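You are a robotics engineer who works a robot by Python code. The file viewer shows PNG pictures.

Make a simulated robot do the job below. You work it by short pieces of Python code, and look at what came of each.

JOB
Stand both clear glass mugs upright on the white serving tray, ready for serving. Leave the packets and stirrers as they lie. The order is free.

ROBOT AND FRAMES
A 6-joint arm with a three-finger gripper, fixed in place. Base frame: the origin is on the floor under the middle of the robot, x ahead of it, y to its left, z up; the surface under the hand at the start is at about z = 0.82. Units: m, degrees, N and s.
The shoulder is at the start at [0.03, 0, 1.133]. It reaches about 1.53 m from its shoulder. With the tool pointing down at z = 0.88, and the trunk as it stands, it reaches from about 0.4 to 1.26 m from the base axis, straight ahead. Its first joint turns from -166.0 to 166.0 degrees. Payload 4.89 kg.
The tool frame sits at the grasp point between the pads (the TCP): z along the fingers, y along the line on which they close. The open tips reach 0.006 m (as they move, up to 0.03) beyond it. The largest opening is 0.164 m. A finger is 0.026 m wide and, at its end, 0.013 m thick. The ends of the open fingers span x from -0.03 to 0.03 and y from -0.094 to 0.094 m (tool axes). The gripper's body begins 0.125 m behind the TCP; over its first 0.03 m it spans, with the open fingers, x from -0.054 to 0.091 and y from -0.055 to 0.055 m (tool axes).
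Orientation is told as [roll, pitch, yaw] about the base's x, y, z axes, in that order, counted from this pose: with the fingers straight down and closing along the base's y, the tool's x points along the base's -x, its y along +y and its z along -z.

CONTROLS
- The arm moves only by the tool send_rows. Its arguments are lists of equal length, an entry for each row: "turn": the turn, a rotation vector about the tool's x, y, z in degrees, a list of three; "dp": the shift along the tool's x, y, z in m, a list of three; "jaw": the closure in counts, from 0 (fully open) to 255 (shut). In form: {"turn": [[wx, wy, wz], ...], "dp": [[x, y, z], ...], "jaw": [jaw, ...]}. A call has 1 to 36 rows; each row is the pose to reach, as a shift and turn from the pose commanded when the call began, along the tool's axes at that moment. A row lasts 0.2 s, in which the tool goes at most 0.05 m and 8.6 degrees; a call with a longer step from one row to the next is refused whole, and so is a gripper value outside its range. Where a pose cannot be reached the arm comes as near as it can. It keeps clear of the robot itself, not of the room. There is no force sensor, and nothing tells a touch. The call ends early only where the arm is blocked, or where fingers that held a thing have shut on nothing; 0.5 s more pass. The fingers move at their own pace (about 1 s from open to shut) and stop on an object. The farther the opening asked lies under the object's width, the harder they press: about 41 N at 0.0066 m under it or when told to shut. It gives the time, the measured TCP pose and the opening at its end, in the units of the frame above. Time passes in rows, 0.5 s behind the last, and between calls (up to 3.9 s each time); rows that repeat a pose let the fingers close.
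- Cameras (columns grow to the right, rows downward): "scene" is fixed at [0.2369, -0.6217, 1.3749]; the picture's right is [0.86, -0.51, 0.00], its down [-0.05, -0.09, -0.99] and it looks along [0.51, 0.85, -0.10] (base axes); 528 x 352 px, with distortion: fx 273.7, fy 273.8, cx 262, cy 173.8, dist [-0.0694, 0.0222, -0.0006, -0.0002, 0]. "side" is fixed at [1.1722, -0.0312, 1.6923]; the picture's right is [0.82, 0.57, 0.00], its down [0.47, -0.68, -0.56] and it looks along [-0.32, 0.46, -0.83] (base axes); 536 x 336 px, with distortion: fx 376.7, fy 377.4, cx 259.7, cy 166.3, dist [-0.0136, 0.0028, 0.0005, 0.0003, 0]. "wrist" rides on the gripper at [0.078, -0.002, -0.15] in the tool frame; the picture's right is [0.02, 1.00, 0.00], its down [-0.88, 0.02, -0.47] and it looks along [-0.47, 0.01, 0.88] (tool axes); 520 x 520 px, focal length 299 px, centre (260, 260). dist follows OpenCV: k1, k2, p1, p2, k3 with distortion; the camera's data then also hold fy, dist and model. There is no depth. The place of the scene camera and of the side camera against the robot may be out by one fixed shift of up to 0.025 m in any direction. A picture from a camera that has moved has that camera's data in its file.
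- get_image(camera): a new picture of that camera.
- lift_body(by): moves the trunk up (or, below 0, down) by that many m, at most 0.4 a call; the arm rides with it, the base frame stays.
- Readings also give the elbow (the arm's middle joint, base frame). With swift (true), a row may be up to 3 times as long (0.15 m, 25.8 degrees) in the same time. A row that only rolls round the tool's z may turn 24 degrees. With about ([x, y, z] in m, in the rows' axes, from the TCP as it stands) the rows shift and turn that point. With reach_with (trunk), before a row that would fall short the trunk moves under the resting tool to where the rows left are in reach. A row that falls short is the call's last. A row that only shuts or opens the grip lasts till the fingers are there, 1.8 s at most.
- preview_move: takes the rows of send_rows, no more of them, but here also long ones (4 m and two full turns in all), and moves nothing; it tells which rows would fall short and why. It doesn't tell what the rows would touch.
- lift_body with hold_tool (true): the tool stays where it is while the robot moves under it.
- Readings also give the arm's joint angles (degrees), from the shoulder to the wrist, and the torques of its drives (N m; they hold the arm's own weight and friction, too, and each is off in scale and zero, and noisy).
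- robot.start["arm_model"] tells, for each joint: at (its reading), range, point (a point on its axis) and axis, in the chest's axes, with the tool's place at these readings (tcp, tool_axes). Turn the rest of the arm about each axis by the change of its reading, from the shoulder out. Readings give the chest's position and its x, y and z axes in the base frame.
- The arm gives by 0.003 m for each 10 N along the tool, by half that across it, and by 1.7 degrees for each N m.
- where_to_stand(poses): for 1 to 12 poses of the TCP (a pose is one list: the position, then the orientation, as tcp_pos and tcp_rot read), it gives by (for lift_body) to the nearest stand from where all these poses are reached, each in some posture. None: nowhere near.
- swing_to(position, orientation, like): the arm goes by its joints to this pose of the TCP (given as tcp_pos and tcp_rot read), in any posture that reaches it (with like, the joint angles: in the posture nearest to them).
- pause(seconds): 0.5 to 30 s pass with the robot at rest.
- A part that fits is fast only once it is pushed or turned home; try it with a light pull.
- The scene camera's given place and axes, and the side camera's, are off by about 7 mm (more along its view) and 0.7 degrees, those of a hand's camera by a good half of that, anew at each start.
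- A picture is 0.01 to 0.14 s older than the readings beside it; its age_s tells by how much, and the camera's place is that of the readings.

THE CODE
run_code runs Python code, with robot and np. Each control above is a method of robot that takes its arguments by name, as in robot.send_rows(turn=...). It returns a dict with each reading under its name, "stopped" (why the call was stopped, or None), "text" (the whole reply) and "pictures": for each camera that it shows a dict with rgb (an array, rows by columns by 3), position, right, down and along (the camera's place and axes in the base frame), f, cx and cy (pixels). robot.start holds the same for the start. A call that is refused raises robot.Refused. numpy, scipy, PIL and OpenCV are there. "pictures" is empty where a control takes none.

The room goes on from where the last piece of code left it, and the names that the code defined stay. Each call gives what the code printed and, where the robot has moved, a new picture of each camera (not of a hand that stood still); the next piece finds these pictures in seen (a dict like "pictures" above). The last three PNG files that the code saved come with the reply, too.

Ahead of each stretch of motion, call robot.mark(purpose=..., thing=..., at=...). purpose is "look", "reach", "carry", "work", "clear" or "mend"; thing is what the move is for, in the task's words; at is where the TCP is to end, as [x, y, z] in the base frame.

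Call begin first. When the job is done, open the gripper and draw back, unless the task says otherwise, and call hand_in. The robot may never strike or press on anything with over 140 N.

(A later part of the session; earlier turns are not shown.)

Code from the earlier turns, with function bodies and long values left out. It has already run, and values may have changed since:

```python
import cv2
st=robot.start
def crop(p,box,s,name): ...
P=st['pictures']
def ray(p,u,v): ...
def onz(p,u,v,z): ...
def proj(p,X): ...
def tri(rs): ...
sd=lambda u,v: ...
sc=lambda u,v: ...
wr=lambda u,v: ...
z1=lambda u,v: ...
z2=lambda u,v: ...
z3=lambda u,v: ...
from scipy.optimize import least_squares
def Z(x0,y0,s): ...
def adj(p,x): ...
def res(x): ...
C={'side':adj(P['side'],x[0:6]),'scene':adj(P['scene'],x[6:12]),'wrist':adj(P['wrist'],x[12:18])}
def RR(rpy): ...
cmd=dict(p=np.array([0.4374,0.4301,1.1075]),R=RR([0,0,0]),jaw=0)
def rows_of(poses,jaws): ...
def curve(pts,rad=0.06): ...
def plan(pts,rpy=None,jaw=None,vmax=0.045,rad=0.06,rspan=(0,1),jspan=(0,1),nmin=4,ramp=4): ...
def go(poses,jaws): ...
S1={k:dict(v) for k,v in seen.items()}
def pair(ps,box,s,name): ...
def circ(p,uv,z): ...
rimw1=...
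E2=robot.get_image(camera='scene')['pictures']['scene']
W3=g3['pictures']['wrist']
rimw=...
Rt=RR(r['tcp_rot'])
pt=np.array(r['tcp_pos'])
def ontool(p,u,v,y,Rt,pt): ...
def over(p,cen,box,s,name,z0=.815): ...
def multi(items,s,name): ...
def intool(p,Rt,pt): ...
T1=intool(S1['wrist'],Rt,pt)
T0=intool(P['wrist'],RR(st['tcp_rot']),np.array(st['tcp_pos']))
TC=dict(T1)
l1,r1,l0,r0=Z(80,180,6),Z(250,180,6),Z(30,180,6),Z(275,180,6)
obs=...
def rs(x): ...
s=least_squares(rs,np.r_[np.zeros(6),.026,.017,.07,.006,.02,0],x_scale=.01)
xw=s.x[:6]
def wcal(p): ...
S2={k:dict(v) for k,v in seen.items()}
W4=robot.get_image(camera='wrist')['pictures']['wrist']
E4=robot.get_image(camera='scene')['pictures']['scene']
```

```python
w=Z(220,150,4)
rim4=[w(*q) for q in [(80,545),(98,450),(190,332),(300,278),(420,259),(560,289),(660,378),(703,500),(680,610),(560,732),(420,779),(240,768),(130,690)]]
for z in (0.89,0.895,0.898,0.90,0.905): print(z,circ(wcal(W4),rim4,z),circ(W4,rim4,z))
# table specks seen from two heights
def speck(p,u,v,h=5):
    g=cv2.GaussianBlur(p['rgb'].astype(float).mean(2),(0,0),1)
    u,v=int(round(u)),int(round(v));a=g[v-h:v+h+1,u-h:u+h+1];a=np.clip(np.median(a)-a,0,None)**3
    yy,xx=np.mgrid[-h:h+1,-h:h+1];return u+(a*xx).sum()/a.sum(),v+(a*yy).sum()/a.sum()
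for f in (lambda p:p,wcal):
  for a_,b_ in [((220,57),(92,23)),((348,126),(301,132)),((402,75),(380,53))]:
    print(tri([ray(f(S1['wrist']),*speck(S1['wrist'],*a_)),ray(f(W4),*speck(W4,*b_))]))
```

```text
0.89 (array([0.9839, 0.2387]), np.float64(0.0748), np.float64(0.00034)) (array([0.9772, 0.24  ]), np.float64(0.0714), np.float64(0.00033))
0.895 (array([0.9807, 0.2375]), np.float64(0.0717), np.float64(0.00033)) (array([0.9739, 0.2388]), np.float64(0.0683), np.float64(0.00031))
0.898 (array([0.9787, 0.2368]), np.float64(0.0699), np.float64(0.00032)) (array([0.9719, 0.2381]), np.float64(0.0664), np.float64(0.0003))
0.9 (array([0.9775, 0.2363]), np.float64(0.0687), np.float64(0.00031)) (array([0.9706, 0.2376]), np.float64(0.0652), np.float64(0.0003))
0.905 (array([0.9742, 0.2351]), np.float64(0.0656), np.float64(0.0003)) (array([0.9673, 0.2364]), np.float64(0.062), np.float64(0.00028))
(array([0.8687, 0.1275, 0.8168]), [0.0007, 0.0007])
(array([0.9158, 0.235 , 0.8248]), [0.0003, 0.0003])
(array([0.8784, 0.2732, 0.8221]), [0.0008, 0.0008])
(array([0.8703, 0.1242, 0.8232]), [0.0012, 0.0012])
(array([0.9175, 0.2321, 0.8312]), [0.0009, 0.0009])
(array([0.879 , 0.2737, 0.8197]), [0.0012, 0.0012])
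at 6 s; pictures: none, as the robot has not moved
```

```python
robot.mark(purpose='reach',thing='near clear glass mug',at=[0.976,0.237,0.857])
po,ja=plan([[0.9762,0.2372,0.857]],jaw=100,vmax=0.012,ramp=2,nmin=3)
po+= [po[-1]]*3; ja+=[122,143,143]
r=go(po,ja)
```

```text
6 rows; stopped: None
t: 8.5
tcp_pos: [0.9765, 0.2371, 0.8562]
tcp_rot: [0.1, 0.0, 0.0]
opening: 0.0779
joint angles: [-14.0, 50.8, 0.0, 130.4, 0.1, 90.0, 14.0]
joint torques: [-2.28, -65.11, -2.24, -23.19, -0.68, -0.04, -0.12]
elbow: [0.4755, 0.1086, 1.5091]
joints allow a turn about the tool's z of: [150.0, -180.0]
trunk travel left (down, up): [-0.18, 0.21]
chest position: [-0.0, -0.0001, 1.1328]
chest axes: [[1.0, 0.0, 0.0], [0.0, 1.0, 0.0], [0.0, 0.0, 1.0]]
cmd [0.9762 0.2372 0.857 ]
at 9 s; pictures: scene, wrist, side
```

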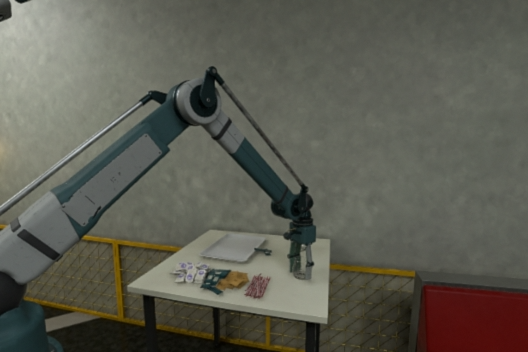

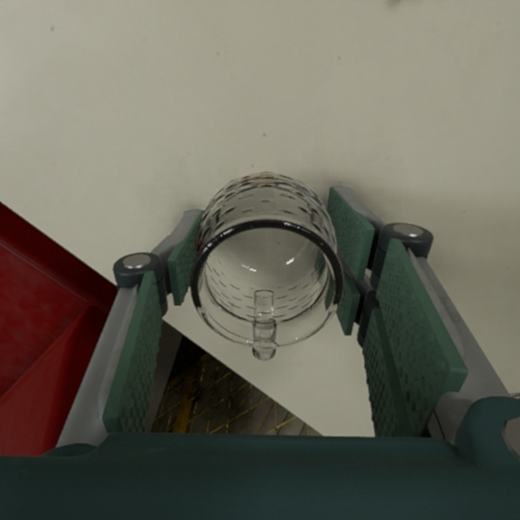

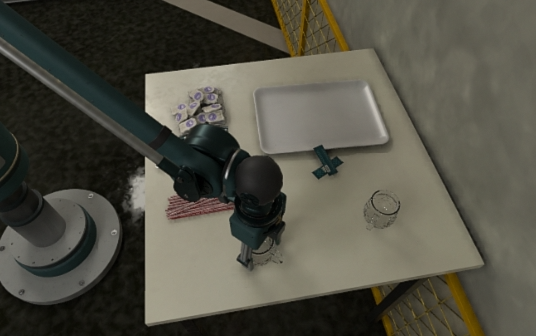

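```python
S3={k:dict(v) for k,v in seen.items()}
robot.mark(purpose='carry',thing='near clear glass mug',at=[0.820,0.648,0.860])
r=go(*plan([[0.9762,0.2372,0.955],[0.820,0.648,0.955],[0.820,0.648,0.877]],vmax=0.04,rad=0.065))
S4={k:dict(v) for k,v in r['pictures'].items()}
```

```text
18 rows; stopped: None
t: 12.5
tcp_pos: [0.8192, 0.6487, 0.8783]
tcp_rot: [0.0, 0.0, 0.0]
opening: 0.0779
joint angles: [-39.4, 53.0, 0.0, 125.0, 0.1, 90.1, 39.4]
joint torques: [-2.64, -67.4, -1.84, -25.06, -0.54, -0.23, -0.12]
elbow: [0.3959, 0.3009, 1.4893]
joints allow a turn about the tool's z of: [130.0, -210.0]
trunk travel left (down, up): [-0.18, 0.21]
chest position: [-0.0, -0.0001, 1.1329]
chest axes: [[1.0, 0.0001, 0.0], [-0.0001, 1.0, 0.0001], [0.0, -0.0001, 1.0]]
cmd [0.82  0.648 0.877]
at 13 s; pictures: scene, wrist, side
```

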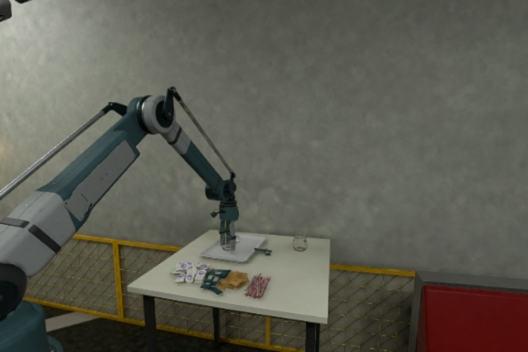

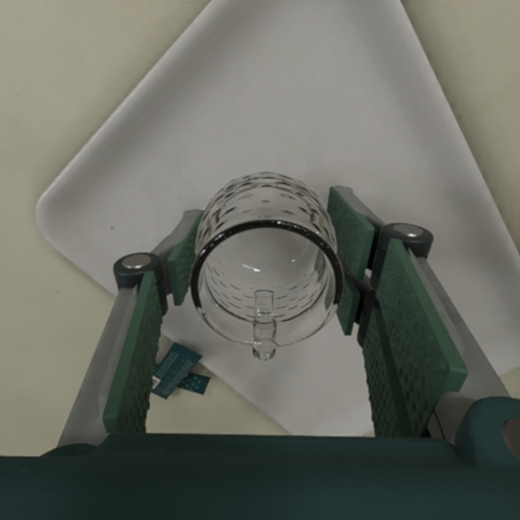

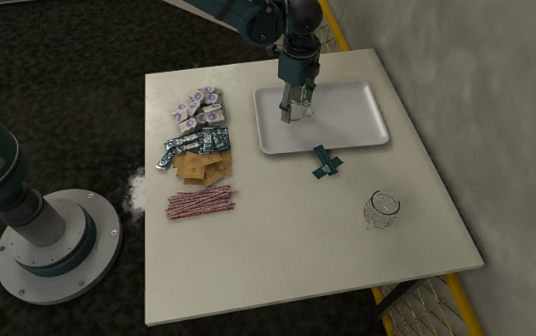

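```python
r=go(*plan([[0.820,0.648,0.8595]],vmax=0.007,ramp=2))
S5={k:dict(v) for k,v in r['pictures'].items()}
pair([S3['wrist'],S4['wrist'],S5['wrist']],(170,150,370,380),3,'m1.png')
pair([S4['side'],S5['side']],(250,70,350,160),7,'m2.png')
for f in (lambda p:p,wcal):
    print(tri([ray(f(S4['wrist']),*speck(S4['wrist'],112,228)),ray(f(P['wrist']),*speck(P['wrist'],308,360,3))]))
```

```text
4 rows; stopped: None
t: 13.8
tcp_pos: [0.8187, 0.6491, 0.8596]
tcp_rot: [0.0, 0.0, 0.0]
opening: 0.0779
joint angles: [-39.4, 54.2, 0.0, 126.2, 0.1, 90.0, 39.4]
joint torques: [-1.83, -69.8, -2.65, -24.85, -0.46, -0.22, -0.16]
elbow: [0.4001, 0.3037, 1.4806]
joints allow a turn about the tool's z of: [130.0, -210.0]
trunk travel left (down, up): [-0.18, 0.21]
chest position: [0.0001, -0.0001, 1.1328]
chest axes: [[1.0, 0.0, -0.0001], [0.0, 1.0, 0.0], [0.0001, 0.0, 1.0]]
cmd [0.82   0.648  0.8595]
Traceback (most recent call last):
  File "code18", line 4, in <module>
    pair([S3['wrist'],S4['wrist'],S5['wrist']],(170,150,370,380),3,'m1.png')
                      ~~^^^^^^^^^
KeyError: 'wrist'
at 14 s; pictures: scene, wrist, side
```

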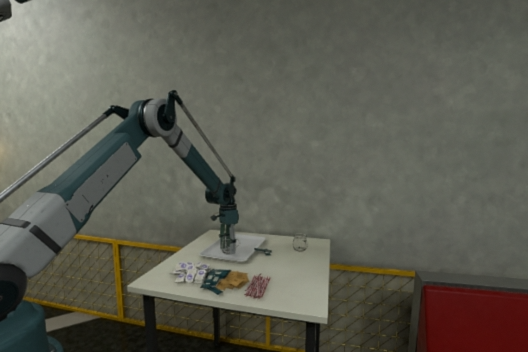

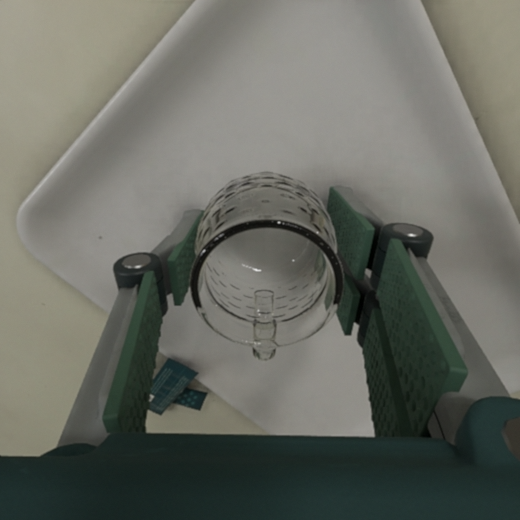

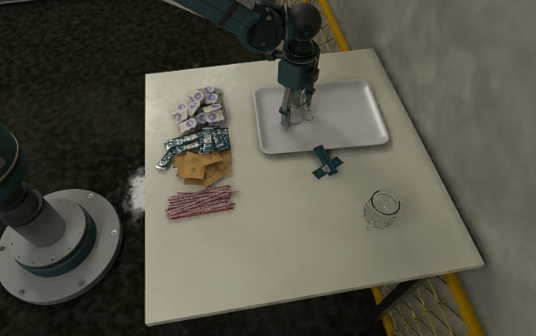

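```python
S5={k:dict(v) for k,v in seen.items()}
pair([S3['wrist'],S5['wrist']],(170,150,370,380),3,'m1.png')
pair([P['side'],S5['side']],(345,175,420,245),9,'m2.png')
for z in (.86,.875):
    h=onz(C['side'],*z2(330,690),z);print(h,np.degrees(np.arctan2(h[1]-.49,h[0]-1.167)))
ps=[(np.array([.82,.648,0.96]),RR([0,0,0])),(np.array([1.153,0.472,0.96]),RR([0,-12,50])),(np.array([1.167,0.49,0.858]),RR([0,-12,50])),(np.array([1.167,0.49,0.95]),RR([0,-12,50])),(np.array([.935,.748,0.86]),RR([0,-12,70]))]
print(robot.preview_move(**rows_of(ps,[143]*5))['text'])
```

```text
[1.1634 0.4256 0.86  ] -93.24099122335467
[1.1633 0.4173 0.875 ] -92.87692572878458
every row is in reach
at 14 s; pictures: scene, wrist, side, m1.png, m2.png
```

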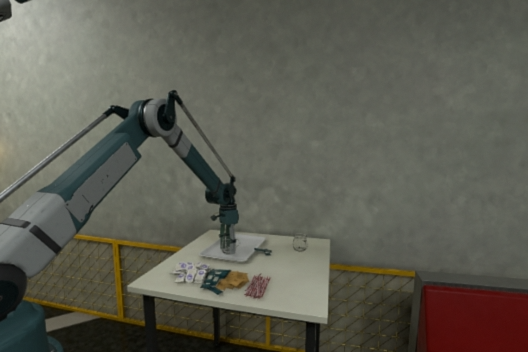

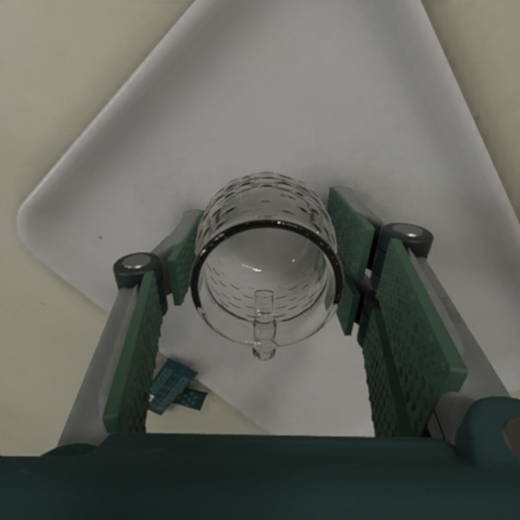

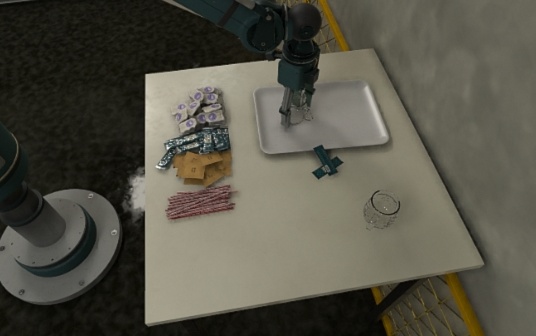

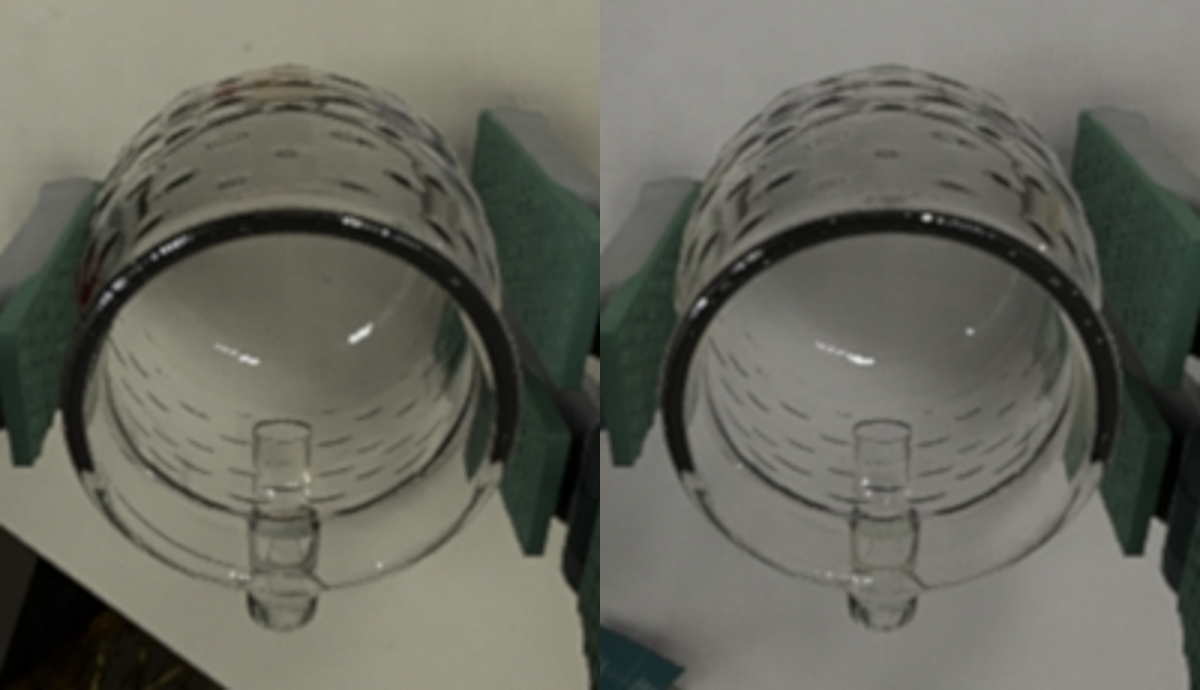

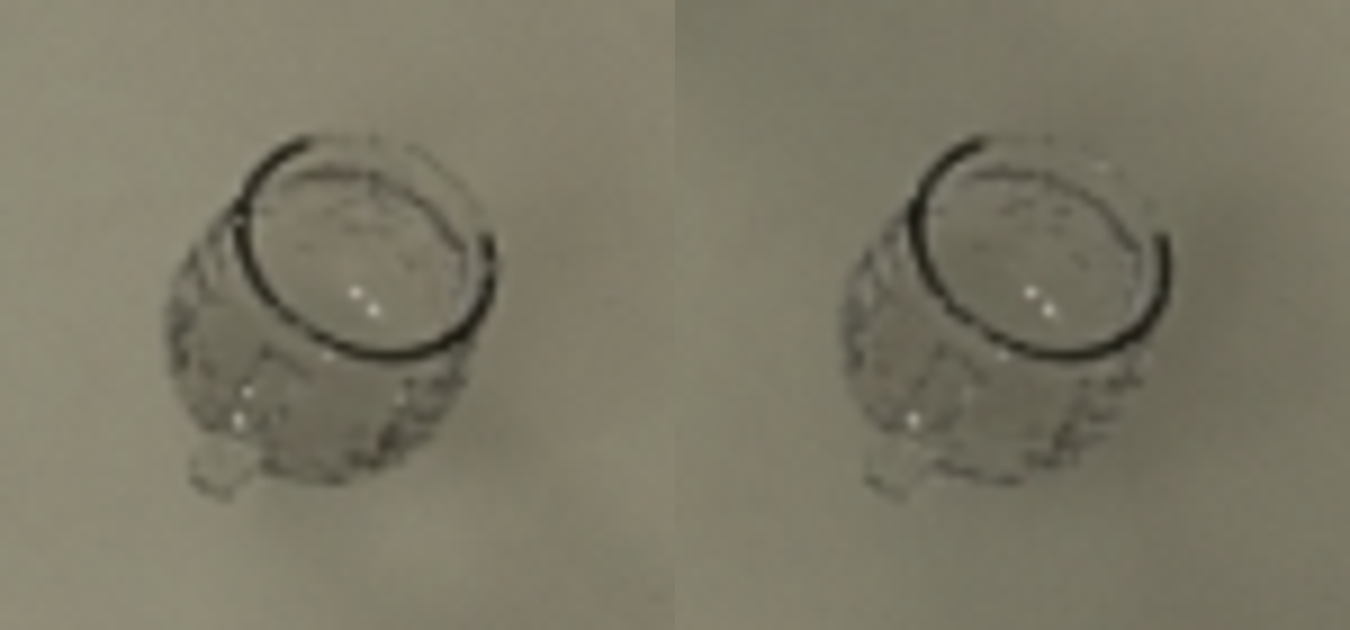

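```python
r=go([(np.array([0.820,0.648,0.8573]),cmd['R'])],[143])
robot.mark(purpose='clear',thing='near clear glass mug',at=[0.820,0.648,0.857])
r=go([(cmd['p'],cmd['R'])],[55])
assert r['opening']>0.11
robot.mark(purpose='reach',thing='far clear glass mug',at=[1.157,0.476,0.96])
r=go(*plan([[0.820,0.648,1.0],[1.150,0.468,1.005],[1.157,0.476,0.96]],rpy=[0,-12,55],vmax=0.042,rad=0.06,rspan=(0.15,1)))
```

```text
1 rows; stopped: None
t: 14.1
tcp_pos: [0.8191, 0.6485, 0.8581]
tcp_rot: [0.1, 0.0, 0.0]
opening: 0.0779
joint angles: [-39.4, 54.2, 0.0, 126.3, 0.1, 90.0, 39.4]
joint torques: [-1.74, -65.34, -3.11, -22.58, -0.53, 0.06, -0.17]
elbow: [0.4037, 0.3042, 1.4817]
joints allow a turn about the tool's z of: [130.0, -210.0]
trunk travel left (down, up): [-0.18, 0.21]
chest position: [-0.0001, -0.0002, 1.1329]
chest axes: [[1.0, 0.0, 0.0001], [0.0, 1.0, 0.0001], [-0.0001, -0.0001, 1.0]]
cmd [0.82   0.648  0.8573]
1 rows; stopped: None
t: 15.1
tcp_pos: [0.8196, 0.6487, 0.8565]
tcp_rot: [0.1, 0.0, 0.0]
opening: 0.1288
joint angles: [-39.4, 54.3, 0.0, 126.4, 0.1, 90.0, 39.4]
joint torques: [-2.54, -69.19, -1.79, -24.06, -0.54, -0.04, -0.12]
elbow: [0.4027, 0.3063, 1.476]
joints allow a turn about the tool's z of: [130.0, -210.0]
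trunk travel left (down, up): [-0.18, 0.21]
chest position: [-0.0, -0.0001, 1.1328]
chest axes: [[1.0, 0.0, 0.0], [0.0, 1.0, 0.0], [0.0, 0.0, 1.0]]
cmd [0.82   0.648  0.8573]
16 rows; stopped: None
t: 18.8
tcp_pos: [1.1568, 0.4756, 0.9592]
tcp_rot: [-0.1, -12.2, 54.9]
opening: 0.1288
joint angles: [-21.2, 65.3, 0.0, 103.8, 6.8, 79.9, -34.4]
joint torques: [-2.23, -77.73, -2.55, -29.0, -0.18, -0.6, -0.04]
elbow: [0.5314, 0.1955, 1.3771]
joints allow a turn about the tool's z of: [200.0, -130.0]
trunk travel left (down, up): [-0.18, 0.21]
chest position: [-0.0, -0.0001, 1.1329]
chest axes: [[1.0, -0.0001, 0.0], [0.0001, 1.0, 0.0], [0.0, 0.0, 1.0]]
cmd [1.157 0.476 0.96 ]
at 19 s; pictures: scene, wrist, side
```

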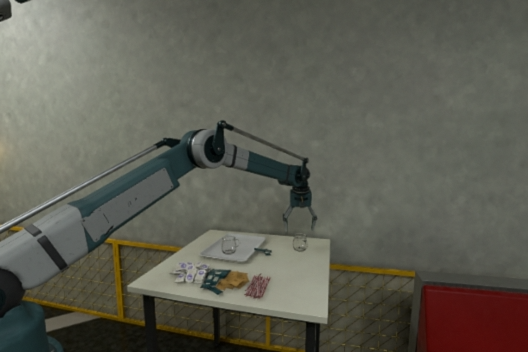

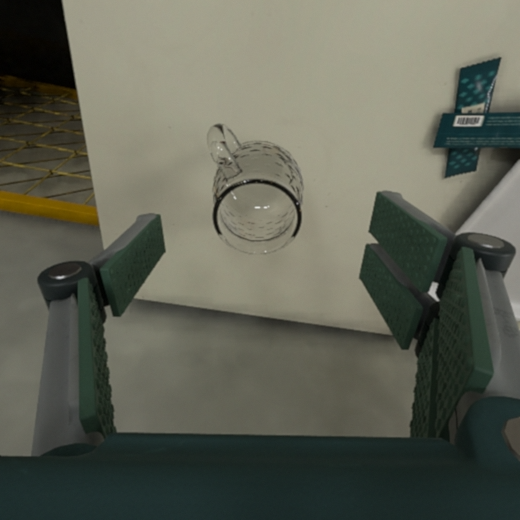

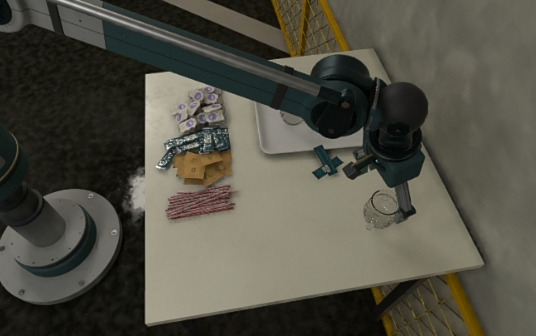

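```python
S6={k:dict(v) for k,v in seen.items()}
W6=robot.get_image(camera='wrist')['pictures']['wrist']
pair([S6['wrist'],W6],(195,110,320,270),6,'m1.png')
pair([P['side'],S6['side']],(345,175,420,245),9,'m2.png')
print(S6['wrist']['position'],W6['position'],cmd['p']+cmd['R']@TC['position'])
```

```text
[1.0962 0.3851 1.0898] [1.0962 0.3851 1.0898] [1.097  0.3869 1.09  ]
at 19 s; pictures: m1.png, m2.png
```

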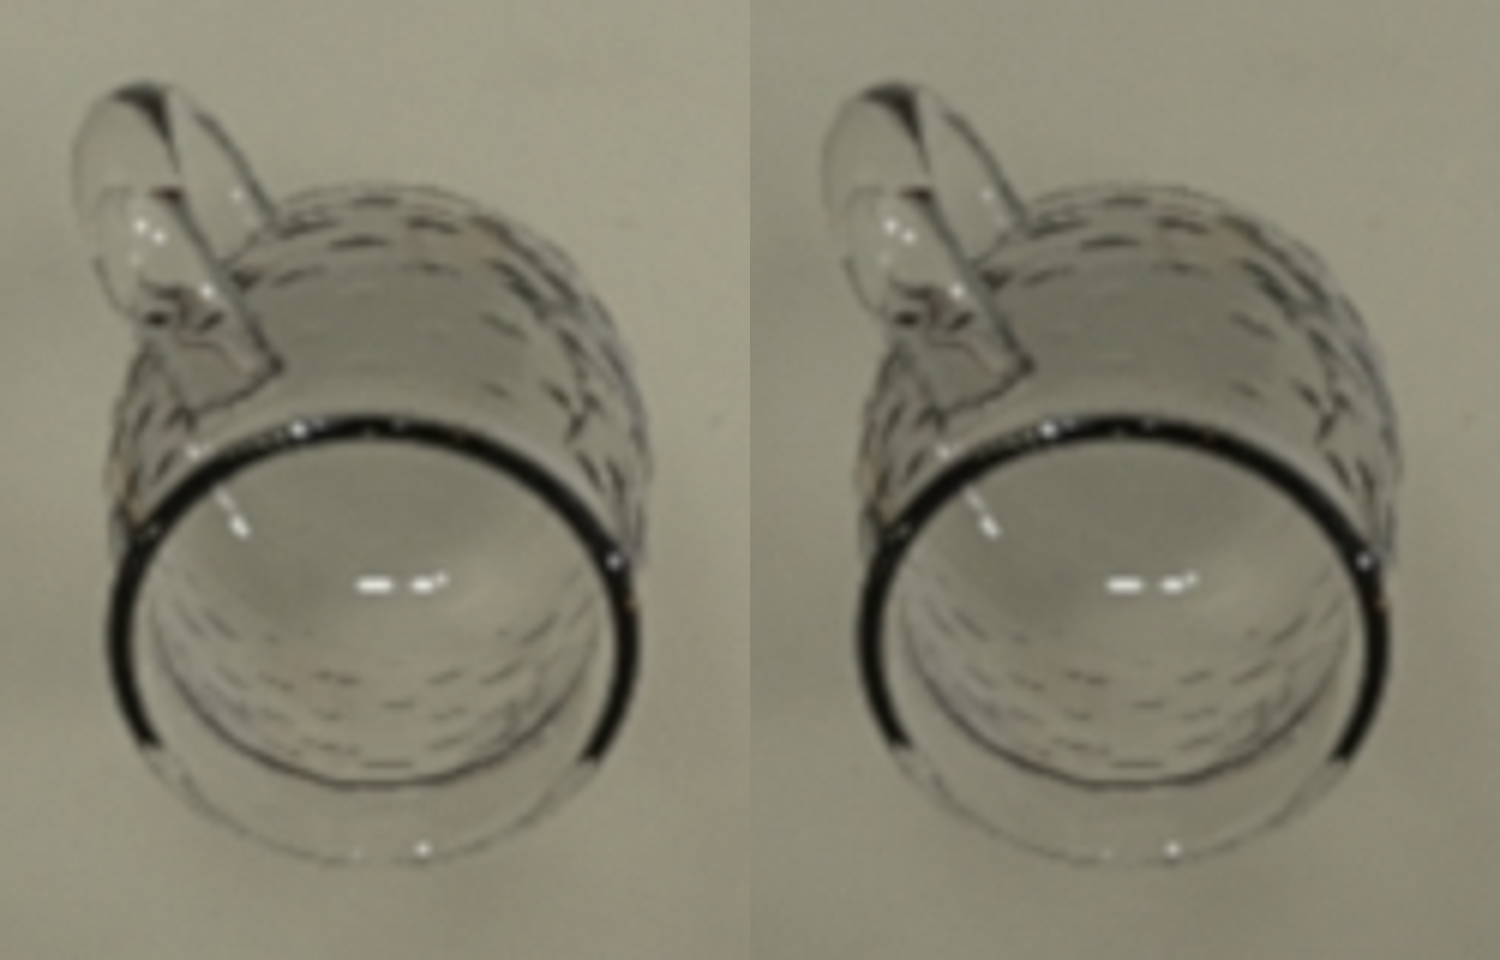

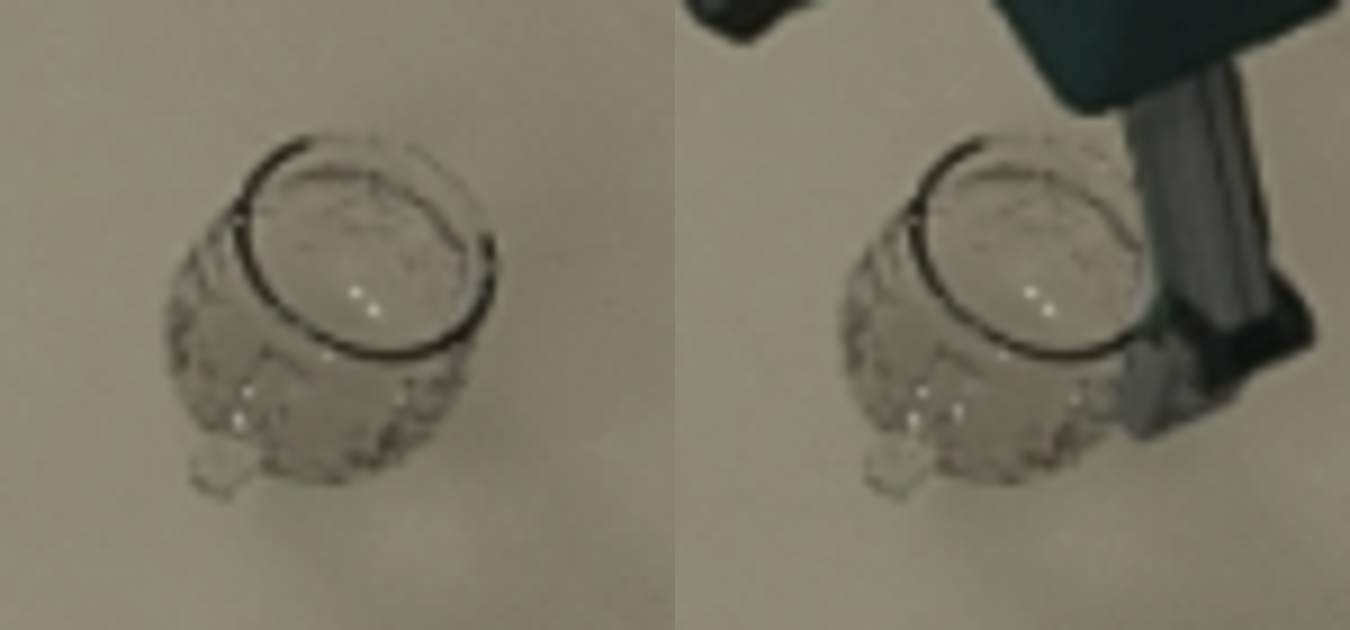

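```python
w=Z(195,110,6)
rim6=[w(*q) for q in [(107,640),(130,540),(220,453),(375,412),(520,450),(612,535),(641,650),(603,762),(520,832),(380,867),(240,832),(140,750)]]
for z in (0.895,0.898,0.90,0.903): print(z,circ(wcal(W6),rim6,z),circ(W6,rim6,z))
w=Z(170,150,3)
rim3=[w(*q) for q in [(62,410),(90,310),(180,232),(295,205),(420,240),(495,315),(522,410),(503,478),(420,558),(200,575),(110,520)]]
for z in (0.895,0.898,0.90): print('held',z,circ(wcal(S3['wrist']),rim3,z),circ(wcal(S5['wrist']),rim3,z+.002))
```

```text
0.895 (array([1.1737, 0.489 ]), np.float64(0.0701), np.float64(0.00025)) (array([1.1687, 0.487 ]), np.float64(0.0682), np.float64(0.0002))
0.898 (array([1.1726, 0.4874]), np.float64(0.0691), np.float64(0.00025)) (array([1.1676, 0.4855]), np.float64(0.0671), np.float64(0.00019))
0.9 (array([1.1718, 0.4864]), np.float64(0.0684), np.float64(0.00025)) (array([1.1669, 0.4844]), np.float64(0.0664), np.float64(0.00019))
0.903 (array([1.1707, 0.4849]), np.float64(0.0674), np.float64(0.00024)) (array([1.1657, 0.4828]), np.float64(0.0654), np.float64(0.00019))
held 0.895 (array([0.9816, 0.2352]), np.float64(0.0713), np.float64(0.00029)) (array([0.8231, 0.6481]), np.float64(0.0716), np.float64(0.0003))
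held 0.898 (array([0.9797, 0.235 ]), np.float64(0.0695), np.float64(0.00028)) (array([0.8212, 0.648 ]), np.float64(0.0698), np.float64(0.00029))
held 0.9 (array([0.9783, 0.235 ]), np.float64(0.0683), np.float64(0.00027)) (array([0.8198, 0.6479]), np.float64(0.0686), np.float64(0.00028))
at 19 s; pictures: none, as the robot has not moved
```

```python
robot.mark(purpose='reach',thing='far clear glass mug',at=[1.170,0.486,0.860])
r=go(*plan([[1.170,0.486,0.860]],vmax=0.025,ramp=3))
```

```text
7 rows; stopped: None
t: 20.5
tcp_pos: [1.1684, 0.4885, 0.8584]
tcp_rot: [-0.1, -12.1, 54.9]
opening: 0.1288
joint angles: [-21.6, 72.1, 0.0, 107.7, 6.7, 79.8, -34.0]
joint torques: [-1.02, -79.85, -3.2, -29.58, -0.27, -0.38, -0.08]
elbow: [0.5535, 0.2103, 1.3159]
joints allow a turn about the tool's z of: [200.0, -130.0]
trunk travel left (down, up): [-0.18, 0.21]
chest position: [0.0001, 0.0, 1.1328]
chest axes: [[1.0, -0.0001, -0.0001], [0.0001, 1.0, -0.0001], [0.0001, 0.0001, 1.0]]
cmd [1.17  0.486 0.86 ]
at 21 s; pictures: scene, wrist, side
```

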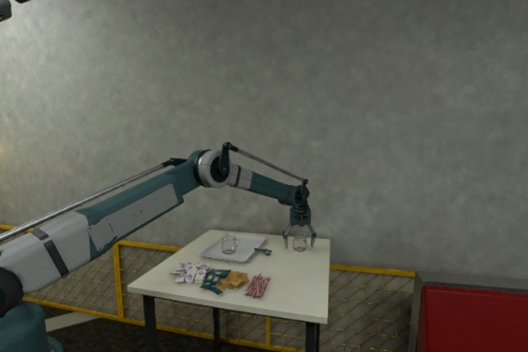

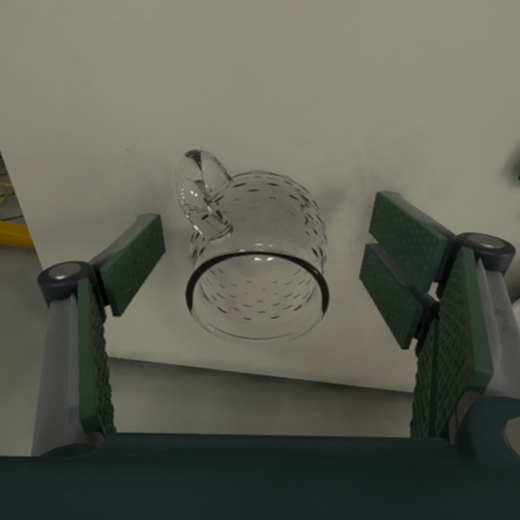

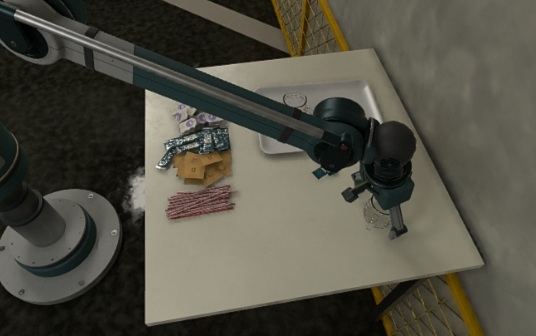

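```python
W7=dict(seen['wrist'])
c7=circ(wcal(W7),[(185.5,299),(329.5,297),(258,250.5),(258,342)],0.899);print(c7)
tp=cmd['p']+cmd['R']@np.array([0,-0.0037,0])
robot.mark(purpose='reach',thing='far clear glass mug',at=[round(float(v),3) for v in tp])
r=go([(tp,cmd['R'])]*4,[85,112,132,143])
```

```text
(array([1.1717, 0.4876]), np.float64(0.0664), np.float64(0.00124))
4 rows; stopped: None
t: 22.4
tcp_pos: [1.1705, 0.485, 0.8592]
tcp_rot: [-0.1, -12.1, 54.9]
opening: 0.0788
joint angles: [-21.5, 72.4, 0.0, 107.3, 6.7, 79.9, -34.1]
joint torques: [-2.71, -80.87, -2.39, -28.59, -0.2, -0.64, 0.09]
elbow: [0.5558, 0.2056, 1.313]
joints allow a turn about the tool's z of: [200.0, -130.0]
trunk travel left (down, up): [-0.18, 0.21]
chest position: [-0.0, -0.0001, 1.1328]
chest axes: [[1.0, 0.0, 0.0], [0.0, 1.0, 0.0], [0.0, 0.0, 1.0]]
cmd [1.173  0.4839 0.86  ]
at 22 s; pictures: scene, wrist, side
```

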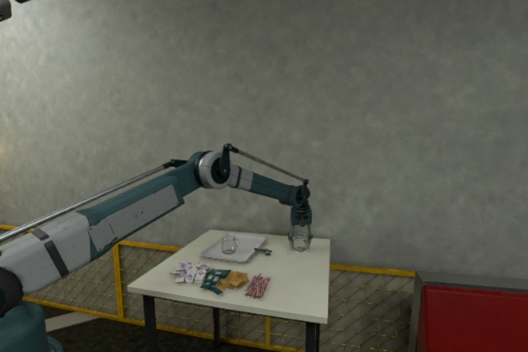

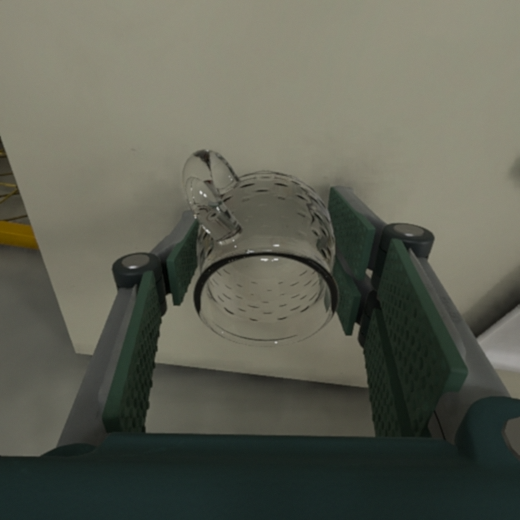

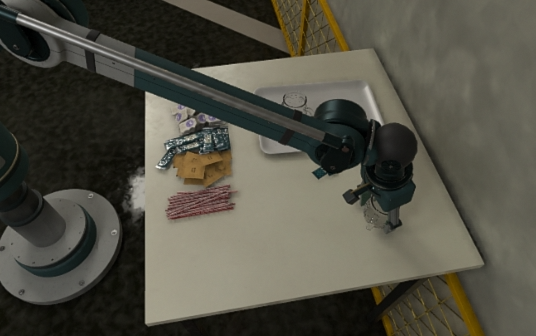

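```python
S8={k:dict(v) for k,v in seen.items()}
robot.mark(purpose='carry',thing='far clear glass mug',at=[0.938,0.750,0.861])
po,ja=plan([[cmd['p'][0],cmd['p'][1],0.955],[0.938,0.750,0.955],[0.938,0.750,0.8640]],rpy=[0,-12,72],vmax=0.036,rad=0.065,rspan=(0.15,0.85),ramp=5)
po.append((np.array([0.938,0.750,0.8607]),po[-1][1]));ja.append(143)
r=go(po,ja)
```

```text
19 rows; stopped: None
t: 26.5
tcp_pos: [0.9371, 0.7502, 0.8628]
tcp_rot: [0.0, -12.1, 71.9]
opening: 0.0788
joint angles: [-37.9, 64.1, 0.0, 116.0, 6.9, 80.0, -34.7]
joint torques: [-0.49, -76.05, -3.19, -27.07, -0.4, -0.26, 0.0]
elbow: [0.4492, 0.3274, 1.3925]
joints allow a turn about the tool's z of: [200.0, -130.0]
trunk travel left (down, up): [-0.18, 0.21]
chest position: [-0.0, -0.0001, 1.1329]
chest axes: [[1.0, 0.0, 0.0], [0.0, 1.0, -0.0001], [0.0, 0.0001, 1.0]]
cmd [0.938  0.75   0.8607]
at 27 s; pictures: scene, wrist, side
```

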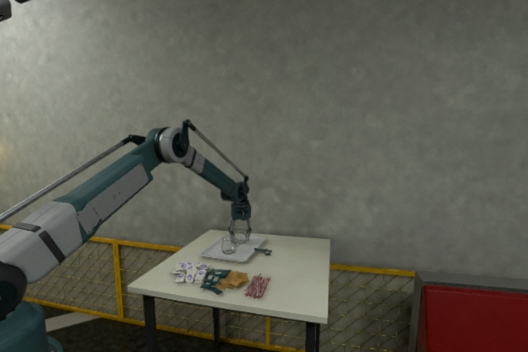

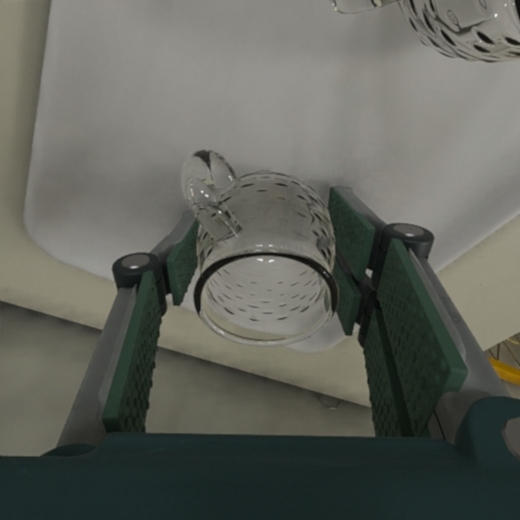

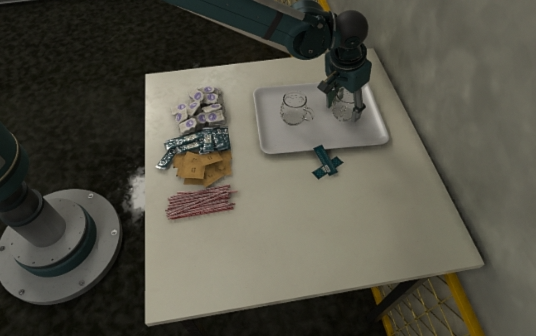

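```python
end=cmd['p']-0.18*cmd['R'][:,2]
robot.mark(purpose='clear',thing='far clear glass mug',at=[round(float(v),3) for v in end])
r=go([(cmd['p'],cmd['R'])],[55])
assert r['opening']>0.11
r=go(*plan([end],jaw=0,jspan=(0.5,1),vmax=0.04,ramp=3))
Fs=robot.get_image(camera='side')['pictures']['side'];Fe=robot.get_image(camera='scene')['pictures']['scene']
pair([P['side'],Fs],(140,50,420,240),3,'m1.png')
pair([P['scene'],Fe],(160,195,290,305),6,'m2.png')
```

```text
1 rows; stopped: None
t: 27.7
tcp_pos: [0.9379, 0.7488, 0.8613]
tcp_rot: [-0.1, -12.1, 71.9]
opening: 0.1284
joint angles: [-37.9, 64.1, 0.0, 116.1, 6.8, 80.0, -34.8]
joint torques: [-1.95, -75.48, -2.35, -27.07, -0.15, -0.62, -0.17]
elbow: [0.4492, 0.3274, 1.3925]
joints allow a turn about the tool's z of: [200.0, -130.0]
trunk travel left (down, up): [-0.18, 0.21]
chest position: [-0.0, -0.0001, 1.1328]
chest axes: [[1.0, 0.0, 0.0], [0.0, 1.0, 0.0], [0.0, 0.0, 1.0]]
cmd [0.938  0.75   0.8607]
7 rows; stopped: None
t: 29.6
tcp_pos: [0.9259, 0.7147, 1.0348]
tcp_rot: [0.0, -11.9, 71.9]
opening: 0.164
joint angles: [-36.8, 53.0, 0.0, 107.3, 6.9, 80.2, -35.8]
joint torques: [-2.77, -73.64, -2.13, -28.72, -0.24, -0.5, -0.07]
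elbow: [0.407, 0.2852, 1.4905]
joints allow a turn about the tool's z of: [200.0, -130.0]
trunk travel left (down, up): [-0.18, 0.21]
chest position: [-0.0, -0.0001, 1.1328]
chest axes: [[1.0, 0.0, 0.0], [0.0, 1.0, 0.0], [0.0, 0.0, 1.0]]
cmd [0.9264 0.7144 1.0368]
at 30 s; pictures: scene, wrist, side, m1.png, m2.png
```

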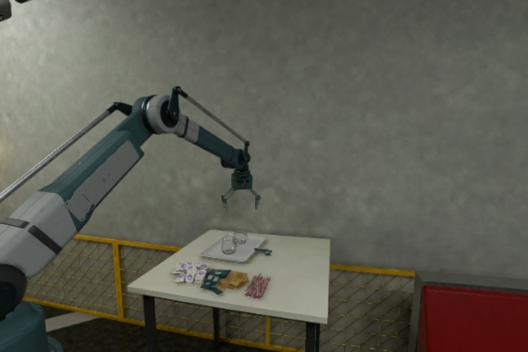

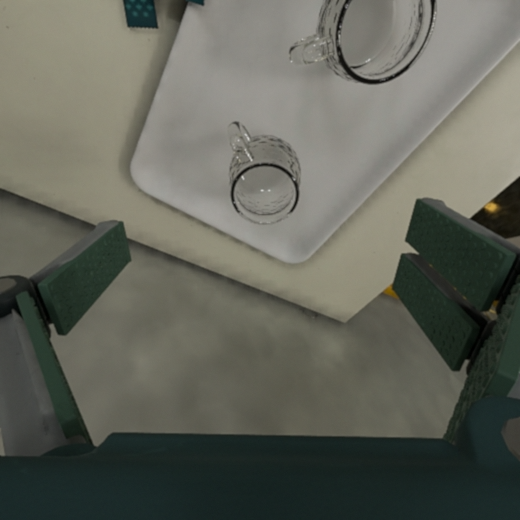

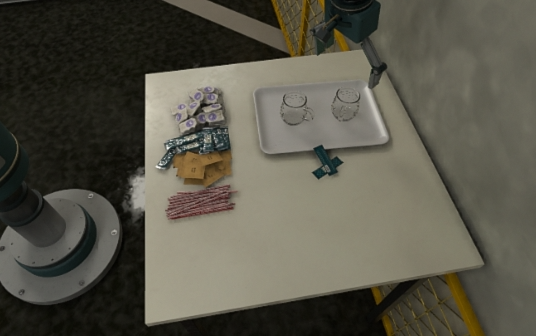

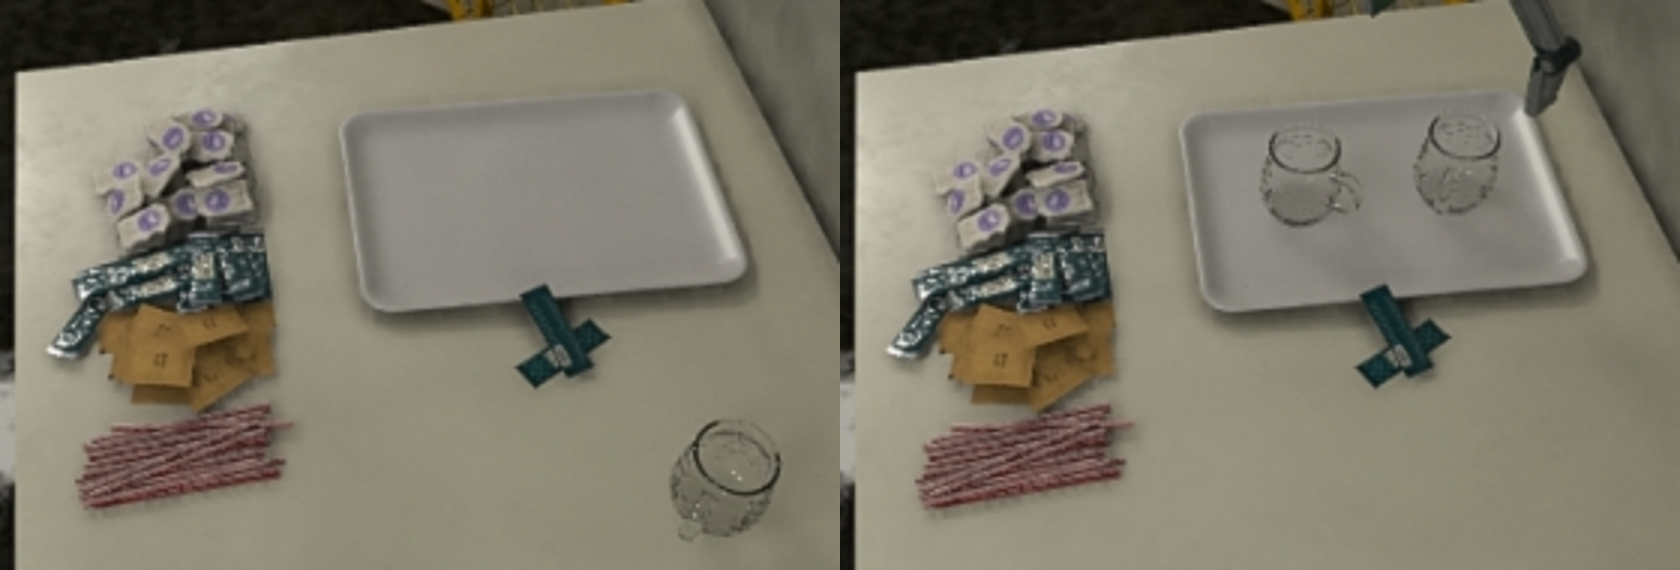

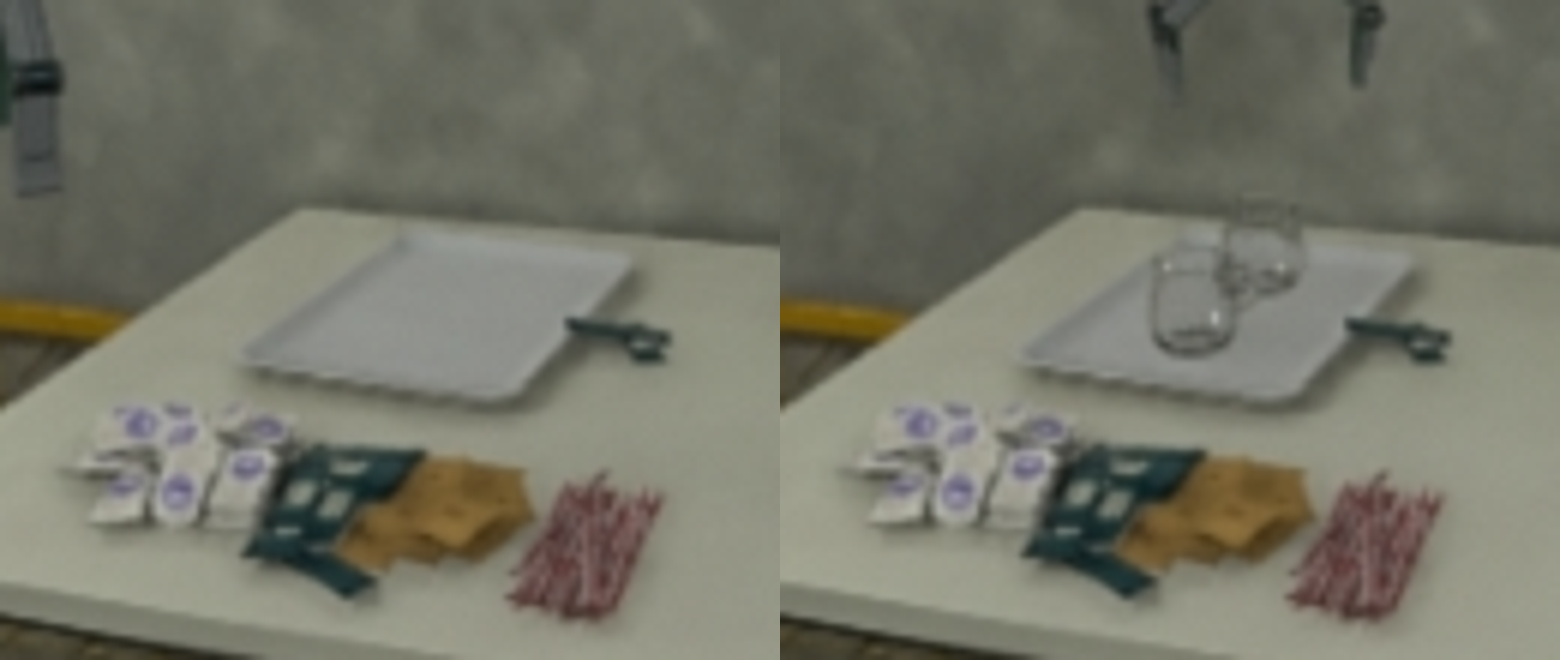

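Request:
hand_in()

```text
Handed in.
```

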